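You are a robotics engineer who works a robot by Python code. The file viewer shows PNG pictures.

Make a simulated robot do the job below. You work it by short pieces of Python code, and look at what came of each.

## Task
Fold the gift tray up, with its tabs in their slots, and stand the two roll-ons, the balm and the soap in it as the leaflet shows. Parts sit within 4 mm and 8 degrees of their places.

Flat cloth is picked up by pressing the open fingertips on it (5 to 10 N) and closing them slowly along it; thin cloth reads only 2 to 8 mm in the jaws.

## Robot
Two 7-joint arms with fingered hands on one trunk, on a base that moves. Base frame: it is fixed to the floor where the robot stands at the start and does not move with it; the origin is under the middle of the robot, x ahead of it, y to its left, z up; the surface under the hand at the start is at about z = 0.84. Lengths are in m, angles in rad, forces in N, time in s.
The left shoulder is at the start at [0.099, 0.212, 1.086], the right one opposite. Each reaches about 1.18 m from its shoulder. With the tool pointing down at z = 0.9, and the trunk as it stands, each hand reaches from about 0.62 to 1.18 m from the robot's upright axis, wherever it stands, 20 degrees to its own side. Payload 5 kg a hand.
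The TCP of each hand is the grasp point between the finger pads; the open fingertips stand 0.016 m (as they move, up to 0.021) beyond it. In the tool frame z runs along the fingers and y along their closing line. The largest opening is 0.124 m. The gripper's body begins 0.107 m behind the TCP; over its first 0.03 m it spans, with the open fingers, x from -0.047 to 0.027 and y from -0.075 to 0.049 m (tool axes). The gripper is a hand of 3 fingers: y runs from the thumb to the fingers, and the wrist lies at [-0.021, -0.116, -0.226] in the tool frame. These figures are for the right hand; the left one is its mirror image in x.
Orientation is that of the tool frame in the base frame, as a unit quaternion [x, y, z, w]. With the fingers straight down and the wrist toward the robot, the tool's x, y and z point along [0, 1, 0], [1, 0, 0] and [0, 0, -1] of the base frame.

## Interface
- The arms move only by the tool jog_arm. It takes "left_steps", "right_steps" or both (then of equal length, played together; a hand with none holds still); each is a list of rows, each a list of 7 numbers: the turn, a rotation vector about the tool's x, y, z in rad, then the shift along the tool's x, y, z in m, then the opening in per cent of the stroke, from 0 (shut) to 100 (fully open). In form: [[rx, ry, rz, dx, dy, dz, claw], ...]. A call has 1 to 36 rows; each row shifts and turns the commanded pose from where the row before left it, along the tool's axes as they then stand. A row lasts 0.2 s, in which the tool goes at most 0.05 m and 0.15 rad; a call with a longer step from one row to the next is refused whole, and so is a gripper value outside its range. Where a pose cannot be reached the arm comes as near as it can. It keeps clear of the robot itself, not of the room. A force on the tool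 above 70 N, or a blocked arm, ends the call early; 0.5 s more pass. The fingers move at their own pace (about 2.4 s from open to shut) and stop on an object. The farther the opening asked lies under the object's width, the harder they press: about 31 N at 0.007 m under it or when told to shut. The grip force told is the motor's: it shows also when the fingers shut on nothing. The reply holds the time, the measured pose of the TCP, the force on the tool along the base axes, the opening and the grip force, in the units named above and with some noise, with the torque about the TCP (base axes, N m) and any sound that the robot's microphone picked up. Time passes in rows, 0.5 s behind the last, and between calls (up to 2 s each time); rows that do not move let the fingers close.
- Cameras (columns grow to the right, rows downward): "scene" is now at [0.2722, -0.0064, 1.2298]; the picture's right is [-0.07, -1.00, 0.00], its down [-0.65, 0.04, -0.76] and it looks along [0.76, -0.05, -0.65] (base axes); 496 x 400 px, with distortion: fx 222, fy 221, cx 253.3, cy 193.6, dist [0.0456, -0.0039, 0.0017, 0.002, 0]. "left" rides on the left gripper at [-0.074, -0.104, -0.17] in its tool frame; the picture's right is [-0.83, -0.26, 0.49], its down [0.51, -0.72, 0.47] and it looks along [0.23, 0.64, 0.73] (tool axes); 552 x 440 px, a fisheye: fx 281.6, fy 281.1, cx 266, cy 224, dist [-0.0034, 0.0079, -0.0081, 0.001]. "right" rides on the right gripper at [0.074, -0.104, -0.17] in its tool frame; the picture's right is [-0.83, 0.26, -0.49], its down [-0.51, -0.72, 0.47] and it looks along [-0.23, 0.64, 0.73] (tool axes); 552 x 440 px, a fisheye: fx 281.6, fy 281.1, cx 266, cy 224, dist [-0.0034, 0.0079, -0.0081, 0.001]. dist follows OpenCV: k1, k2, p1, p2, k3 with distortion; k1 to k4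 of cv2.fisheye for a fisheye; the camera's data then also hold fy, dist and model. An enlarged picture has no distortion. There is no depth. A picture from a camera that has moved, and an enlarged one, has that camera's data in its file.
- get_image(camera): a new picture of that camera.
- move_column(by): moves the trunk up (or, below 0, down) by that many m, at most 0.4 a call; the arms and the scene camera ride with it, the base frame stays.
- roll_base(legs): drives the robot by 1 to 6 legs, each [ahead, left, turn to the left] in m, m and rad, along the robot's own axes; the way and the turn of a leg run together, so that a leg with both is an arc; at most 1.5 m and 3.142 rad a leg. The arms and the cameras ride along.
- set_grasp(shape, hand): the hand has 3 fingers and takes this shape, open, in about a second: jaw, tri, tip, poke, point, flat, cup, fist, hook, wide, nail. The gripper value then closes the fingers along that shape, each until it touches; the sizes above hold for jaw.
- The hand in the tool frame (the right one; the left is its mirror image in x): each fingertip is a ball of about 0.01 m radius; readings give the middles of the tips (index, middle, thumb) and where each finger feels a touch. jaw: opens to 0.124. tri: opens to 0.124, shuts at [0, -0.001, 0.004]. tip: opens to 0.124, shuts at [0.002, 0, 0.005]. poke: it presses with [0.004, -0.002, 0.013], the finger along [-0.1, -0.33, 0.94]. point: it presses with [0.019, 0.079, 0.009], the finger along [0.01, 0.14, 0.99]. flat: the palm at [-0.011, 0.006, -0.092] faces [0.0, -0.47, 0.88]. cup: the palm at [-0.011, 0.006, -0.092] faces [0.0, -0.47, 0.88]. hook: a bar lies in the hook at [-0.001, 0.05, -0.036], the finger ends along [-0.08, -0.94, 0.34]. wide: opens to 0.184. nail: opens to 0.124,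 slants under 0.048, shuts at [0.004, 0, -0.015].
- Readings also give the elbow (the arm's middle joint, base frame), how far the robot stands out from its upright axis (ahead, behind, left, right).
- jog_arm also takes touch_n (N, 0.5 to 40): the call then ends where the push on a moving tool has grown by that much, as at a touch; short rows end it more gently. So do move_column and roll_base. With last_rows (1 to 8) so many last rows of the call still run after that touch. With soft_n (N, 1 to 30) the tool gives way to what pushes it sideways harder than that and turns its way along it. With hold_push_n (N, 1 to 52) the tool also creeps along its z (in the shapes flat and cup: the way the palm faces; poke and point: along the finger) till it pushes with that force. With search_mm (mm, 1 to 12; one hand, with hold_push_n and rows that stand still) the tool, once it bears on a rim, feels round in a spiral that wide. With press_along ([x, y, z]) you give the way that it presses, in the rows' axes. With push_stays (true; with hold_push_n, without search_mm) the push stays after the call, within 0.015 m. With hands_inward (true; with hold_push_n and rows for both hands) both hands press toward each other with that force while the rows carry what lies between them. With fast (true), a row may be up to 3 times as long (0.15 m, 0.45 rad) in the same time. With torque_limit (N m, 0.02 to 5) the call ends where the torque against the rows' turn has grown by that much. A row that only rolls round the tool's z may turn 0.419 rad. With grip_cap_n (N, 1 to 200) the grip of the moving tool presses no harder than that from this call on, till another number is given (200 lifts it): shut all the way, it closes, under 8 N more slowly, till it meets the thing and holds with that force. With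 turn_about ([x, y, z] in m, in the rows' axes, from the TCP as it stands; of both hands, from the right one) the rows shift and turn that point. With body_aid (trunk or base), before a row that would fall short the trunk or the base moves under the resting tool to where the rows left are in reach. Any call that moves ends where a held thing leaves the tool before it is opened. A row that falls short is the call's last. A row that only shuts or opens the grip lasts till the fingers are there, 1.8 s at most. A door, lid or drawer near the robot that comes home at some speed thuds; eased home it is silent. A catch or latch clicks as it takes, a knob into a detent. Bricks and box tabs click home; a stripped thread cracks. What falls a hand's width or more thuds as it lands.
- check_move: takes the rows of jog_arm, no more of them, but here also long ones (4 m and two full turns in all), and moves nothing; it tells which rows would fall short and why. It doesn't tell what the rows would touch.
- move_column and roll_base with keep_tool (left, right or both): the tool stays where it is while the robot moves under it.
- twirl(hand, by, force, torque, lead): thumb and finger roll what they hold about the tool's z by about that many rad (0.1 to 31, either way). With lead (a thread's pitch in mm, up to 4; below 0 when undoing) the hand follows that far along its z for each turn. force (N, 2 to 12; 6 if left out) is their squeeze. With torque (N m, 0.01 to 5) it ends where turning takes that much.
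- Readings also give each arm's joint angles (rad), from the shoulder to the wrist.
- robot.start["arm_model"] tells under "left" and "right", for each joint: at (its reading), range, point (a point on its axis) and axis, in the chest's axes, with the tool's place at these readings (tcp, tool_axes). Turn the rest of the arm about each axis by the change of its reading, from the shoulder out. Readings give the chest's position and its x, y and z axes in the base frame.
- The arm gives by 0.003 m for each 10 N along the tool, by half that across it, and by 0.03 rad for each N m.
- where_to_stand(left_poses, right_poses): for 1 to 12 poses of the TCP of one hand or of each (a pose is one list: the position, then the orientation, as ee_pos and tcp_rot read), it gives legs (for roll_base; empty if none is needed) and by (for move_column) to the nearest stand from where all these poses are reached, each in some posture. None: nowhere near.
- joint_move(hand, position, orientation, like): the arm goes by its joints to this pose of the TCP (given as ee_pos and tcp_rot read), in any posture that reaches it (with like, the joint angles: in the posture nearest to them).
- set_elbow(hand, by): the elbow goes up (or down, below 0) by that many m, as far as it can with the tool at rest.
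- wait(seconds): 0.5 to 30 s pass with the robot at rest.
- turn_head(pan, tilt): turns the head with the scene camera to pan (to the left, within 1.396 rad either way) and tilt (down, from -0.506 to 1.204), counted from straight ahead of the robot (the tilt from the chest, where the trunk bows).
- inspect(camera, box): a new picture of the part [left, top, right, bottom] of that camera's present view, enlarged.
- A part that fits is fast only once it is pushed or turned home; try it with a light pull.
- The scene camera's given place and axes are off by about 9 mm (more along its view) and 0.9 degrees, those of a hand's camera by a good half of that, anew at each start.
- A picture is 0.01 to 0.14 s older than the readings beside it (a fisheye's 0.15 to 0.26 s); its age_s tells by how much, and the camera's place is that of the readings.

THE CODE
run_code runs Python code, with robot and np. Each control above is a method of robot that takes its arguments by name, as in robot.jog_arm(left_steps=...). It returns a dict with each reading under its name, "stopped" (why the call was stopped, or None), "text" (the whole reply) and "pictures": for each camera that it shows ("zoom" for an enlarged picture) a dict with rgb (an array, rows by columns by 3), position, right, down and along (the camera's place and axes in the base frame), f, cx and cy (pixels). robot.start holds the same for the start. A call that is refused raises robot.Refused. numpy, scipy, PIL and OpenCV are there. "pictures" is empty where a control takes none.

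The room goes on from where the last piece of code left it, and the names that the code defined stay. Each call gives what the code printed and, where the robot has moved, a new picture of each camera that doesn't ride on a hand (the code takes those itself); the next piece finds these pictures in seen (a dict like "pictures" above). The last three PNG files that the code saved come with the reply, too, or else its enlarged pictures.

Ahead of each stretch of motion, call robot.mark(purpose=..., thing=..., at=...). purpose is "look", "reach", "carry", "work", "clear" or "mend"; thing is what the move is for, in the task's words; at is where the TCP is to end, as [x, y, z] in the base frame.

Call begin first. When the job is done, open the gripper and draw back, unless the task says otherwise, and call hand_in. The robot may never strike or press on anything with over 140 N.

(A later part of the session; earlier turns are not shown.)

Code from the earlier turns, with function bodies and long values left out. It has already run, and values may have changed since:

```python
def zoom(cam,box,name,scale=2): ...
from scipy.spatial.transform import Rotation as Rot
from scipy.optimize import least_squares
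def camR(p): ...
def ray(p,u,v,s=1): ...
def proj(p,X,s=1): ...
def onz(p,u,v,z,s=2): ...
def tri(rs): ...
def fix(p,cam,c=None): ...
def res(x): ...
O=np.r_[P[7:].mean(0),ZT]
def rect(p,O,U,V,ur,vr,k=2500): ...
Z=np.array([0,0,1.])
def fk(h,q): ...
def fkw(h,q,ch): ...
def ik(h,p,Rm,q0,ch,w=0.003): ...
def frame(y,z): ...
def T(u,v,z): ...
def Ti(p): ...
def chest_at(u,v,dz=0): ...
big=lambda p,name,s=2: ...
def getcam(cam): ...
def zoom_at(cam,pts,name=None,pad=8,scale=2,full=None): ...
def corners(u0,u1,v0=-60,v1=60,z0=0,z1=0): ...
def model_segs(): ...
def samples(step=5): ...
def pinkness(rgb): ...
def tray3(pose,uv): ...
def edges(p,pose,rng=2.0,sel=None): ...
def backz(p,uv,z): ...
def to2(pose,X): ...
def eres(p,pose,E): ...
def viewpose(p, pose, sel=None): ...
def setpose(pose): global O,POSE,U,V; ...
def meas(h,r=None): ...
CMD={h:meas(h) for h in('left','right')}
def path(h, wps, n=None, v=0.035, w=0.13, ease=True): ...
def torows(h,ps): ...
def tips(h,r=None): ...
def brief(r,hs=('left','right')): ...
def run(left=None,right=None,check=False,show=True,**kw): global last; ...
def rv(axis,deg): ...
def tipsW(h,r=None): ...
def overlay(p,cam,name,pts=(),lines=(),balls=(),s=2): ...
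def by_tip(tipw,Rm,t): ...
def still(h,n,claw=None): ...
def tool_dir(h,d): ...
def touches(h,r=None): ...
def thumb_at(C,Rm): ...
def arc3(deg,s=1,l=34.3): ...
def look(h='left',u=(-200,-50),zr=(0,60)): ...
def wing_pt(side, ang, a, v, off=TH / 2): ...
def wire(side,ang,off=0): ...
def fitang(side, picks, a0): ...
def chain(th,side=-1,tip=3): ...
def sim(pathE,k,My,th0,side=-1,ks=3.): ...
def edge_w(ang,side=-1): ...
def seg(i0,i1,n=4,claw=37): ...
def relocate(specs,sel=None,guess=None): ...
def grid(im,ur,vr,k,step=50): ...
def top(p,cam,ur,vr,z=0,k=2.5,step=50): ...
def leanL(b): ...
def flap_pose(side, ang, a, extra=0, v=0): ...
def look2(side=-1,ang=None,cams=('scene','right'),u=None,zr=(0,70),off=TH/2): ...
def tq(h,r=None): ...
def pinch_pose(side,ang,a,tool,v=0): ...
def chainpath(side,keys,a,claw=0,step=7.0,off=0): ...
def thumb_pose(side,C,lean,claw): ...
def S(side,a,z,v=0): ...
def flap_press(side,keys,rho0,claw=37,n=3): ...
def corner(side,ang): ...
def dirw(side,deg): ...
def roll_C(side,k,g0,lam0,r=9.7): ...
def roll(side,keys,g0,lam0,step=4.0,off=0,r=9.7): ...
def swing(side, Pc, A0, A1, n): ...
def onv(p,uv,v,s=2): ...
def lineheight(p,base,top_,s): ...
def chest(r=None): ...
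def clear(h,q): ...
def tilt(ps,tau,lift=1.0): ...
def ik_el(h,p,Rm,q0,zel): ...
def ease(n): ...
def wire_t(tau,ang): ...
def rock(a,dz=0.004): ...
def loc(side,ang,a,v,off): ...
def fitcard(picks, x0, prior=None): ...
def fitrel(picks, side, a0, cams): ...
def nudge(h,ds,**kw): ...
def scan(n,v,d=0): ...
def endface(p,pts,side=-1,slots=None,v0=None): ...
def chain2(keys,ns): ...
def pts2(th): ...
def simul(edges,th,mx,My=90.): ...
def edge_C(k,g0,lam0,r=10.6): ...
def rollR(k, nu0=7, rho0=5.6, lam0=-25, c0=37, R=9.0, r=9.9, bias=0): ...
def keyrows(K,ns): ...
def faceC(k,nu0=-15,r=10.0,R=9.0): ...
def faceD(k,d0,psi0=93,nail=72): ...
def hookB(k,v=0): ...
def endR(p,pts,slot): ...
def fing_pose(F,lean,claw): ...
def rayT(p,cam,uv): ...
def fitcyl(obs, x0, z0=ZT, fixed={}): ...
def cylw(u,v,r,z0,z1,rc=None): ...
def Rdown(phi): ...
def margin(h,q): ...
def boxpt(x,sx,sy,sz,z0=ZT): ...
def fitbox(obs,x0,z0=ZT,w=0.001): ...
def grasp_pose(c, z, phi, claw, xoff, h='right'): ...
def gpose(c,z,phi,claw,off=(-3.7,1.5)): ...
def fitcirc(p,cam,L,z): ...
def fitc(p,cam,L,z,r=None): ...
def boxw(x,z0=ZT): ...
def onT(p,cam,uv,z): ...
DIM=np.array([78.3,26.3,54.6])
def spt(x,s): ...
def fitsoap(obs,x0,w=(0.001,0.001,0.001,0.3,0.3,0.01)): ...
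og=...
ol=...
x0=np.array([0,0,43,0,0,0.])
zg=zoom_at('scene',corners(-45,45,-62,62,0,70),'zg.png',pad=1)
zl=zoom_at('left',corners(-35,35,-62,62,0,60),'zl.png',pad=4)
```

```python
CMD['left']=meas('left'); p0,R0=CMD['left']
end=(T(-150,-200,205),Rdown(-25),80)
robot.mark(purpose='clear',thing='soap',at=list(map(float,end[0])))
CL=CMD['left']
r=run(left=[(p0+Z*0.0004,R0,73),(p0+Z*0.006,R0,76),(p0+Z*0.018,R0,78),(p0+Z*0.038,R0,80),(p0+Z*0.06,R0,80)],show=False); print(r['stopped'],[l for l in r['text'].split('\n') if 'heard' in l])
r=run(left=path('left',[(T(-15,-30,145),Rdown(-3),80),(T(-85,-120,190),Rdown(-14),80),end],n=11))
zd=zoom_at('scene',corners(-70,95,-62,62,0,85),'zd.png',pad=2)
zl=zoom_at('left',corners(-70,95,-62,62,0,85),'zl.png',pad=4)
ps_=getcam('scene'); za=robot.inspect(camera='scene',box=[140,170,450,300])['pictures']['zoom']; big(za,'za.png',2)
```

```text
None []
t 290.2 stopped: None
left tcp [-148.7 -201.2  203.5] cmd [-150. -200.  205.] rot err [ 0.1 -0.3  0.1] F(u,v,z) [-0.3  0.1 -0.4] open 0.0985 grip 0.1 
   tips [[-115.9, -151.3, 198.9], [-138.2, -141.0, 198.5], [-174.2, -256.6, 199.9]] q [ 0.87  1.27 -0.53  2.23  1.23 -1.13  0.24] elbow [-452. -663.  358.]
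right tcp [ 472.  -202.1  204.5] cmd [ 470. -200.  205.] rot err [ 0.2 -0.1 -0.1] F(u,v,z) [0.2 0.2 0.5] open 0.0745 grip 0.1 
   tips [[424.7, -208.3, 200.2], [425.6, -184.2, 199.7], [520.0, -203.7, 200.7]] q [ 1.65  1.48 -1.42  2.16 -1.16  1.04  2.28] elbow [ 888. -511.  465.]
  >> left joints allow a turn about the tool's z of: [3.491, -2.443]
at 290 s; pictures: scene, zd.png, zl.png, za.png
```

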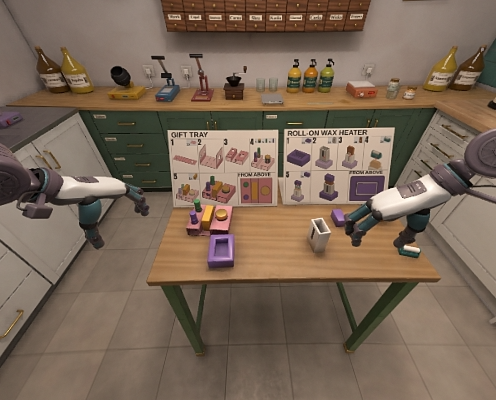

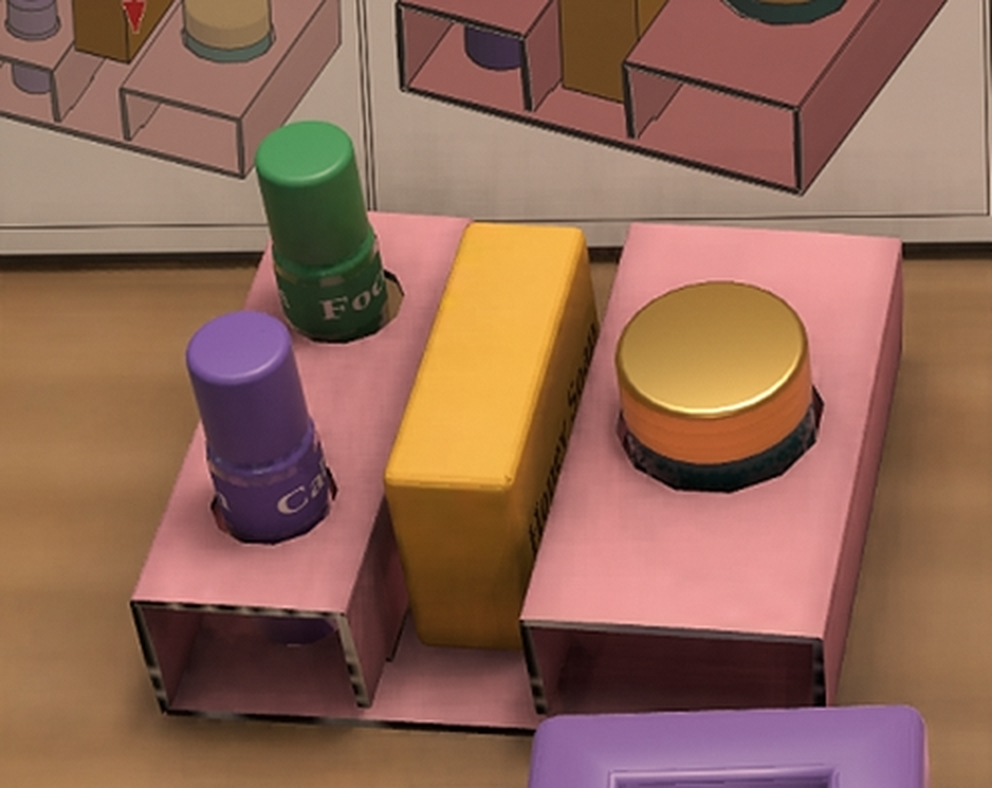

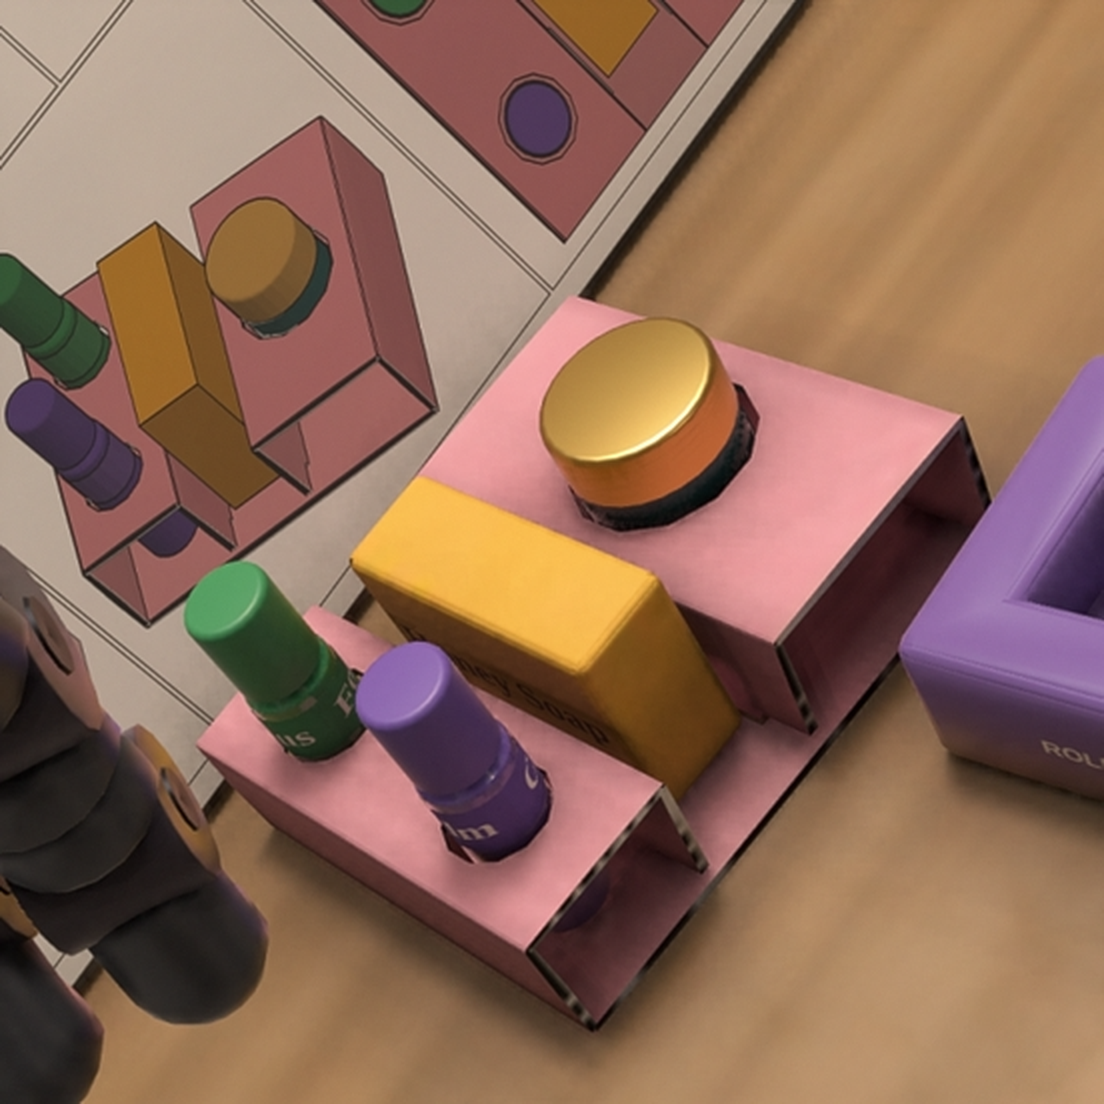

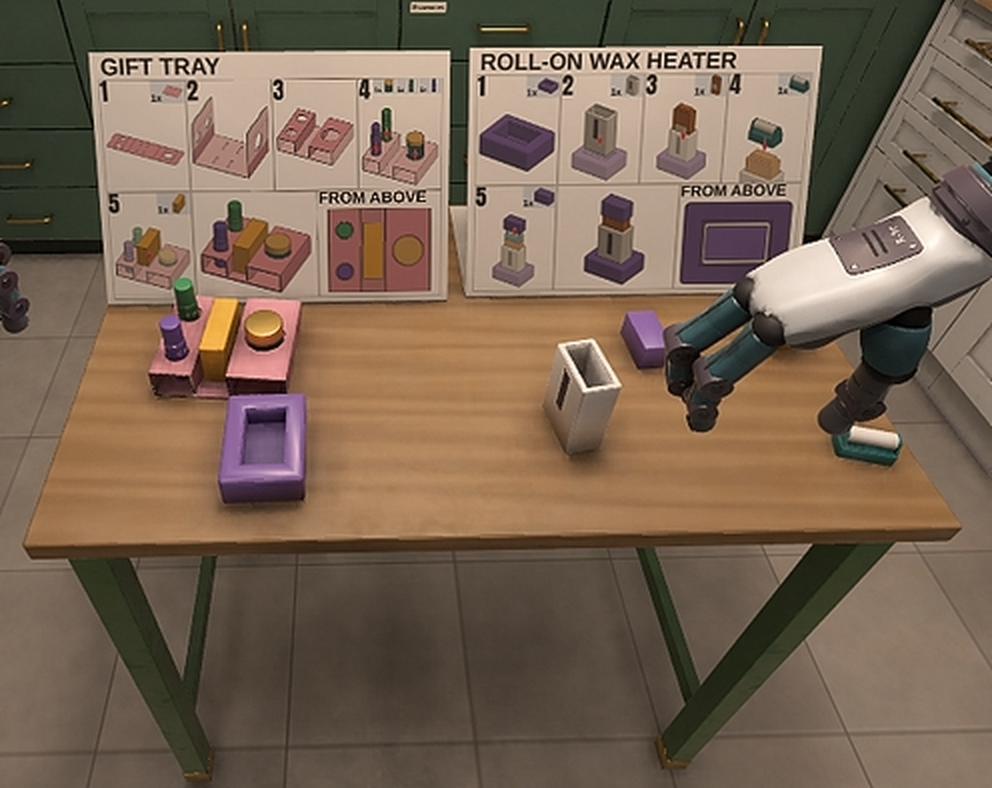

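```python
print('tube corners',[onT(zd,'scene',uv,35.4).round(1).tolist() for uv in ((131,600),(346,611),(520,620),(823,638),(631,224),(902,238))])
print('green');fitc(zd,'scene',[(255,160),(269,134),(299,121),(332,123),(352,139),(347,164),(315,182),(277,184)],82,10.4); fitc(zd,'scene',[(285,318),(308,339),(343,343),(376,335),(398,317),(404,293),(396,276)],35.3,13.4)
print('purple');fitc(zd,'scene',[(186,355),(201,326),(235,311),(270,313),(291,332),(285,360),(250,382),(210,383)],82,10.4); fitc(zd,'scene',[(211,506),(217,526),(238,541),(268,545),(302,536),(328,517),(338,490),(331,469)],35.3,13.4)
print('balm');fitc(zd,'scene',[(614,355),(635,313),(690,285),(745,284),(792,308),(809,350),(785,395),(720,418),(660,409),(626,385)],54.6,20.3); fitc(zd,'scene',[(616,425),(632,467),(676,490),(730,493),(781,478),(817,444),(825,402)],35.3,23)
print('soap');fitbox([(zd,'scene',s,uv) for s,uv in (((1,1,1),(470,222)),((1,-1,1),(584,227)),((-1,-1,1),(511,489)),((-1,1,1),(384,483)),((-1,1,0),(418,645)))],[1,0,90,78.3,26.3,54.6],z0=0,w=np.array([0,0,0,1,1,1.]))
print('soap, left cam');fitbox([(zl,'left',s,uv) for s,uv in (((1,1,1),(347,563)),((1,-1,1),(419,474)),((-1,-1,1),(660,574)),((-1,1,1),(578,676)),((-1,-1,0),(743,720)))],[1,0,90,78.3,26.3,54.6],z0=0,w=np.array([0,0,0,1,1,1.]))
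print('left cam tube corners',[onT(zl,'left',uv,35.4).round(1).tolist() for uv in ((527,950),(664,783),(775,642),(963,416),(570,295),(197,744))])
print('green left cam');fitc(zl,'left',[(184,615),(196,582),(228,562),(255,567),(265,592),(245,628),(208,643)],82,10.4)
print('purple left cam');fitc(zl,'left',[(356,700),(370,664),(408,643),(440,650),(450,678),(430,718),(388,734)],82,10.4)
zn=zoom_at('scene',corners(-66,86,-62,-20,0,38),'zn.png',pad=1)
z3=zoom_at('left',corners(-66,86,-62,-35,0,38),'z3.png',pad=3)
```

```text
tube corners [[-62.9, -60.6], [-17.1, -60.2], [19.7, -59.9], [83.6, -60.1], [19.5, 59.5], [83.2, 59.5]]
green
scene z 82 circle [-42.1  29.2  10.5] res [ 0.   0.2  0.2  0.   0.2  0.3 -0.1  0.4]
scene z 35.3 circle [-40.5  29.4  13.4] res [ 0.3 -0.2 -0.4  0.3  0.3 -0.1 -0.1]
purple
scene z 82 circle [-40.  -30.2  10.6] res [0.1 0.4 0.2 0.2 0.2 0.3 0.3 0.4]
scene z 35.3 circle [-40.4 -30.2  13.4] res [ 0.1  0.  -0.  -0.  -0.   0.2 -0.   0.1]
balm
scene z 54.6 circle [50.9  2.5 20.6] res [ 0.7  0.7  0.3  0.  -0.2  0.4  1.2  0.2 -0.5 -0. ]
scene z 35.3 circle [51.4  0.4 23. ] res [ 0.1  0.2 -0.2 -0.3  0.3  0.2 -0.1]
soap
box [ 1.6  0.1 90.3 79.3 26.8 52.9] res [-2. -0.  1.  0. -1.  0. -0. -0.  2.  0.]
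soap, left cam
box [ 2.3 -1.9 90.4 77.6 27.1 53.4] res [-1. -0.  1.  0. -1.  1. -0. -1.  1. -0.]
left cam tube corners [[-62.1, -62.2], [-17.2, -62.1], [20.6, -61.0], [83.1, -61.4], [82.2, 57.6], [-62.8, 56.3]]
green left cam
left z 82 circle [-41.9  27.   10.6] res [-0.5  1.   0.6 -0.4  0.   0.9  0.3]
purple left cam
left z 82 circle [-39.8 -32.4  10.6] res [-0.2  0.9  0.5 -0.1 -0.1  0.9  0.3]
at 290 s; pictures: zn.png, z3.png
```

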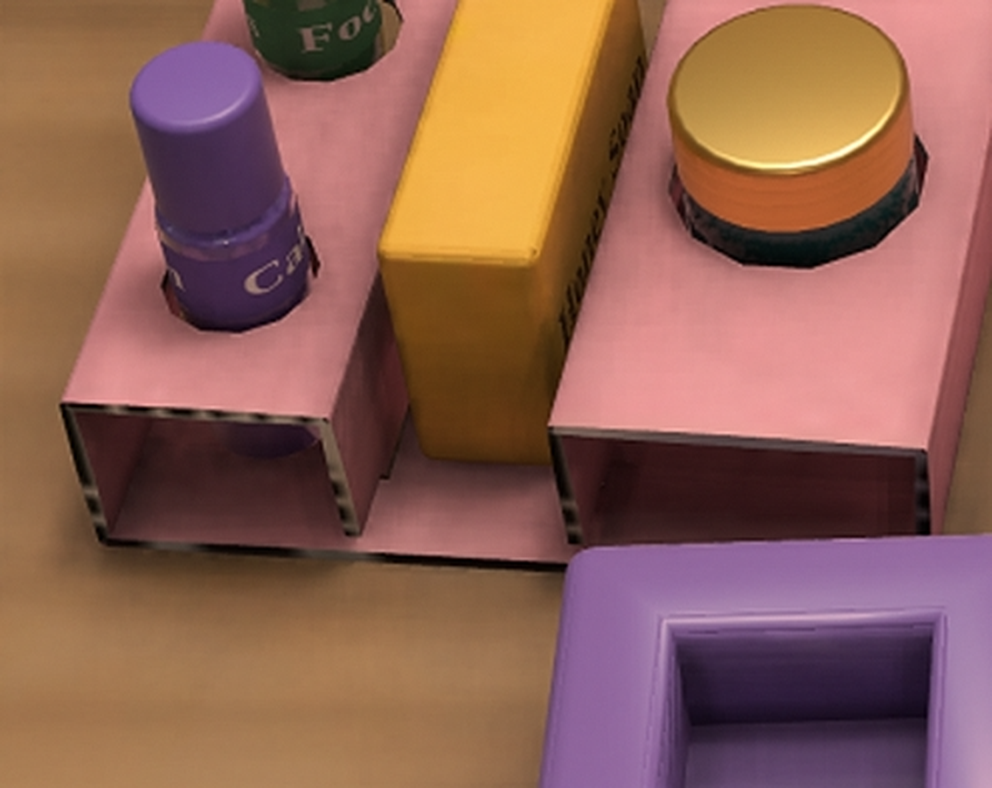

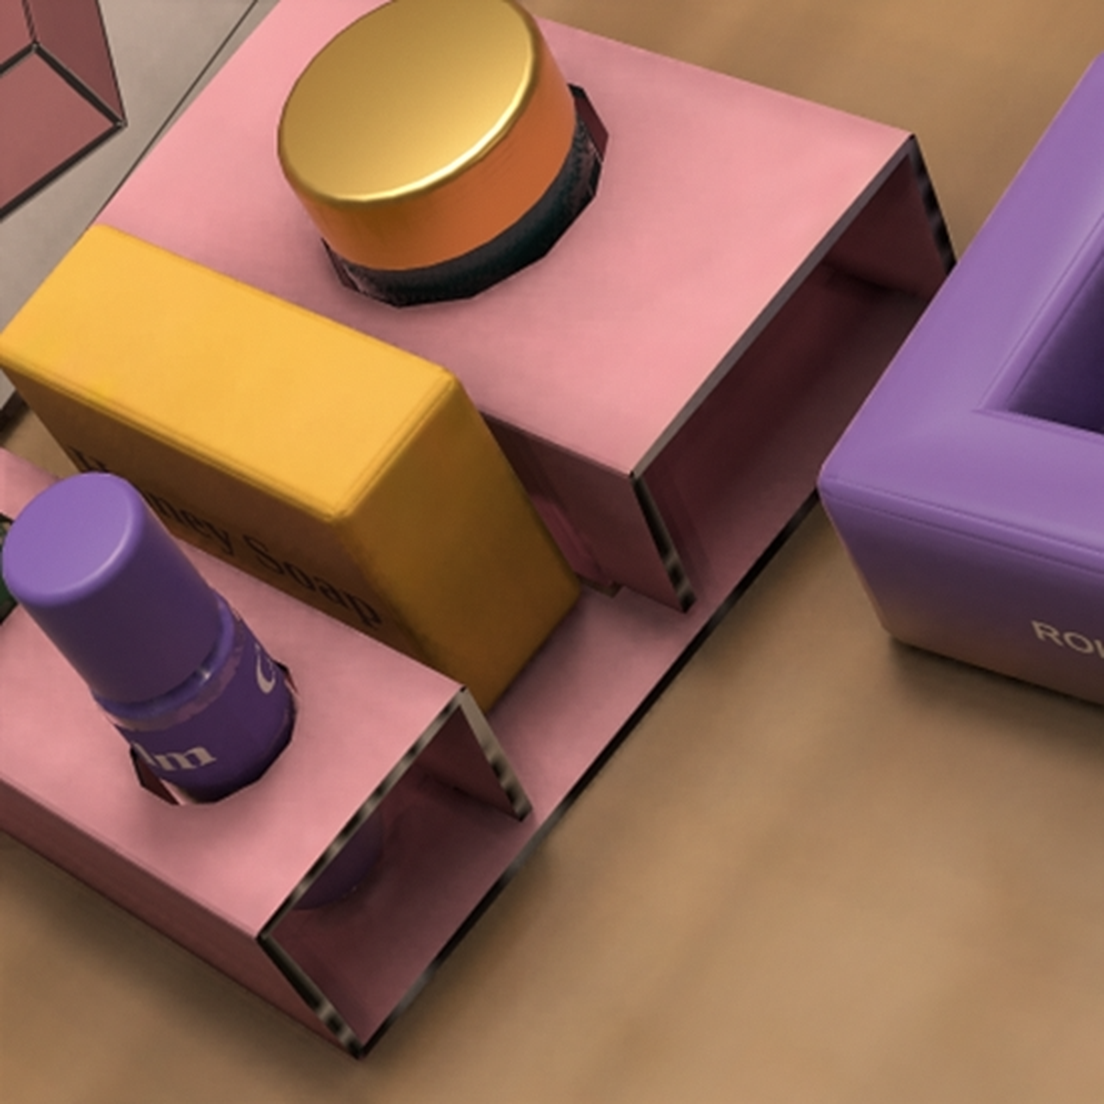

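Request:
hand_in()

```text
Handed in.
```

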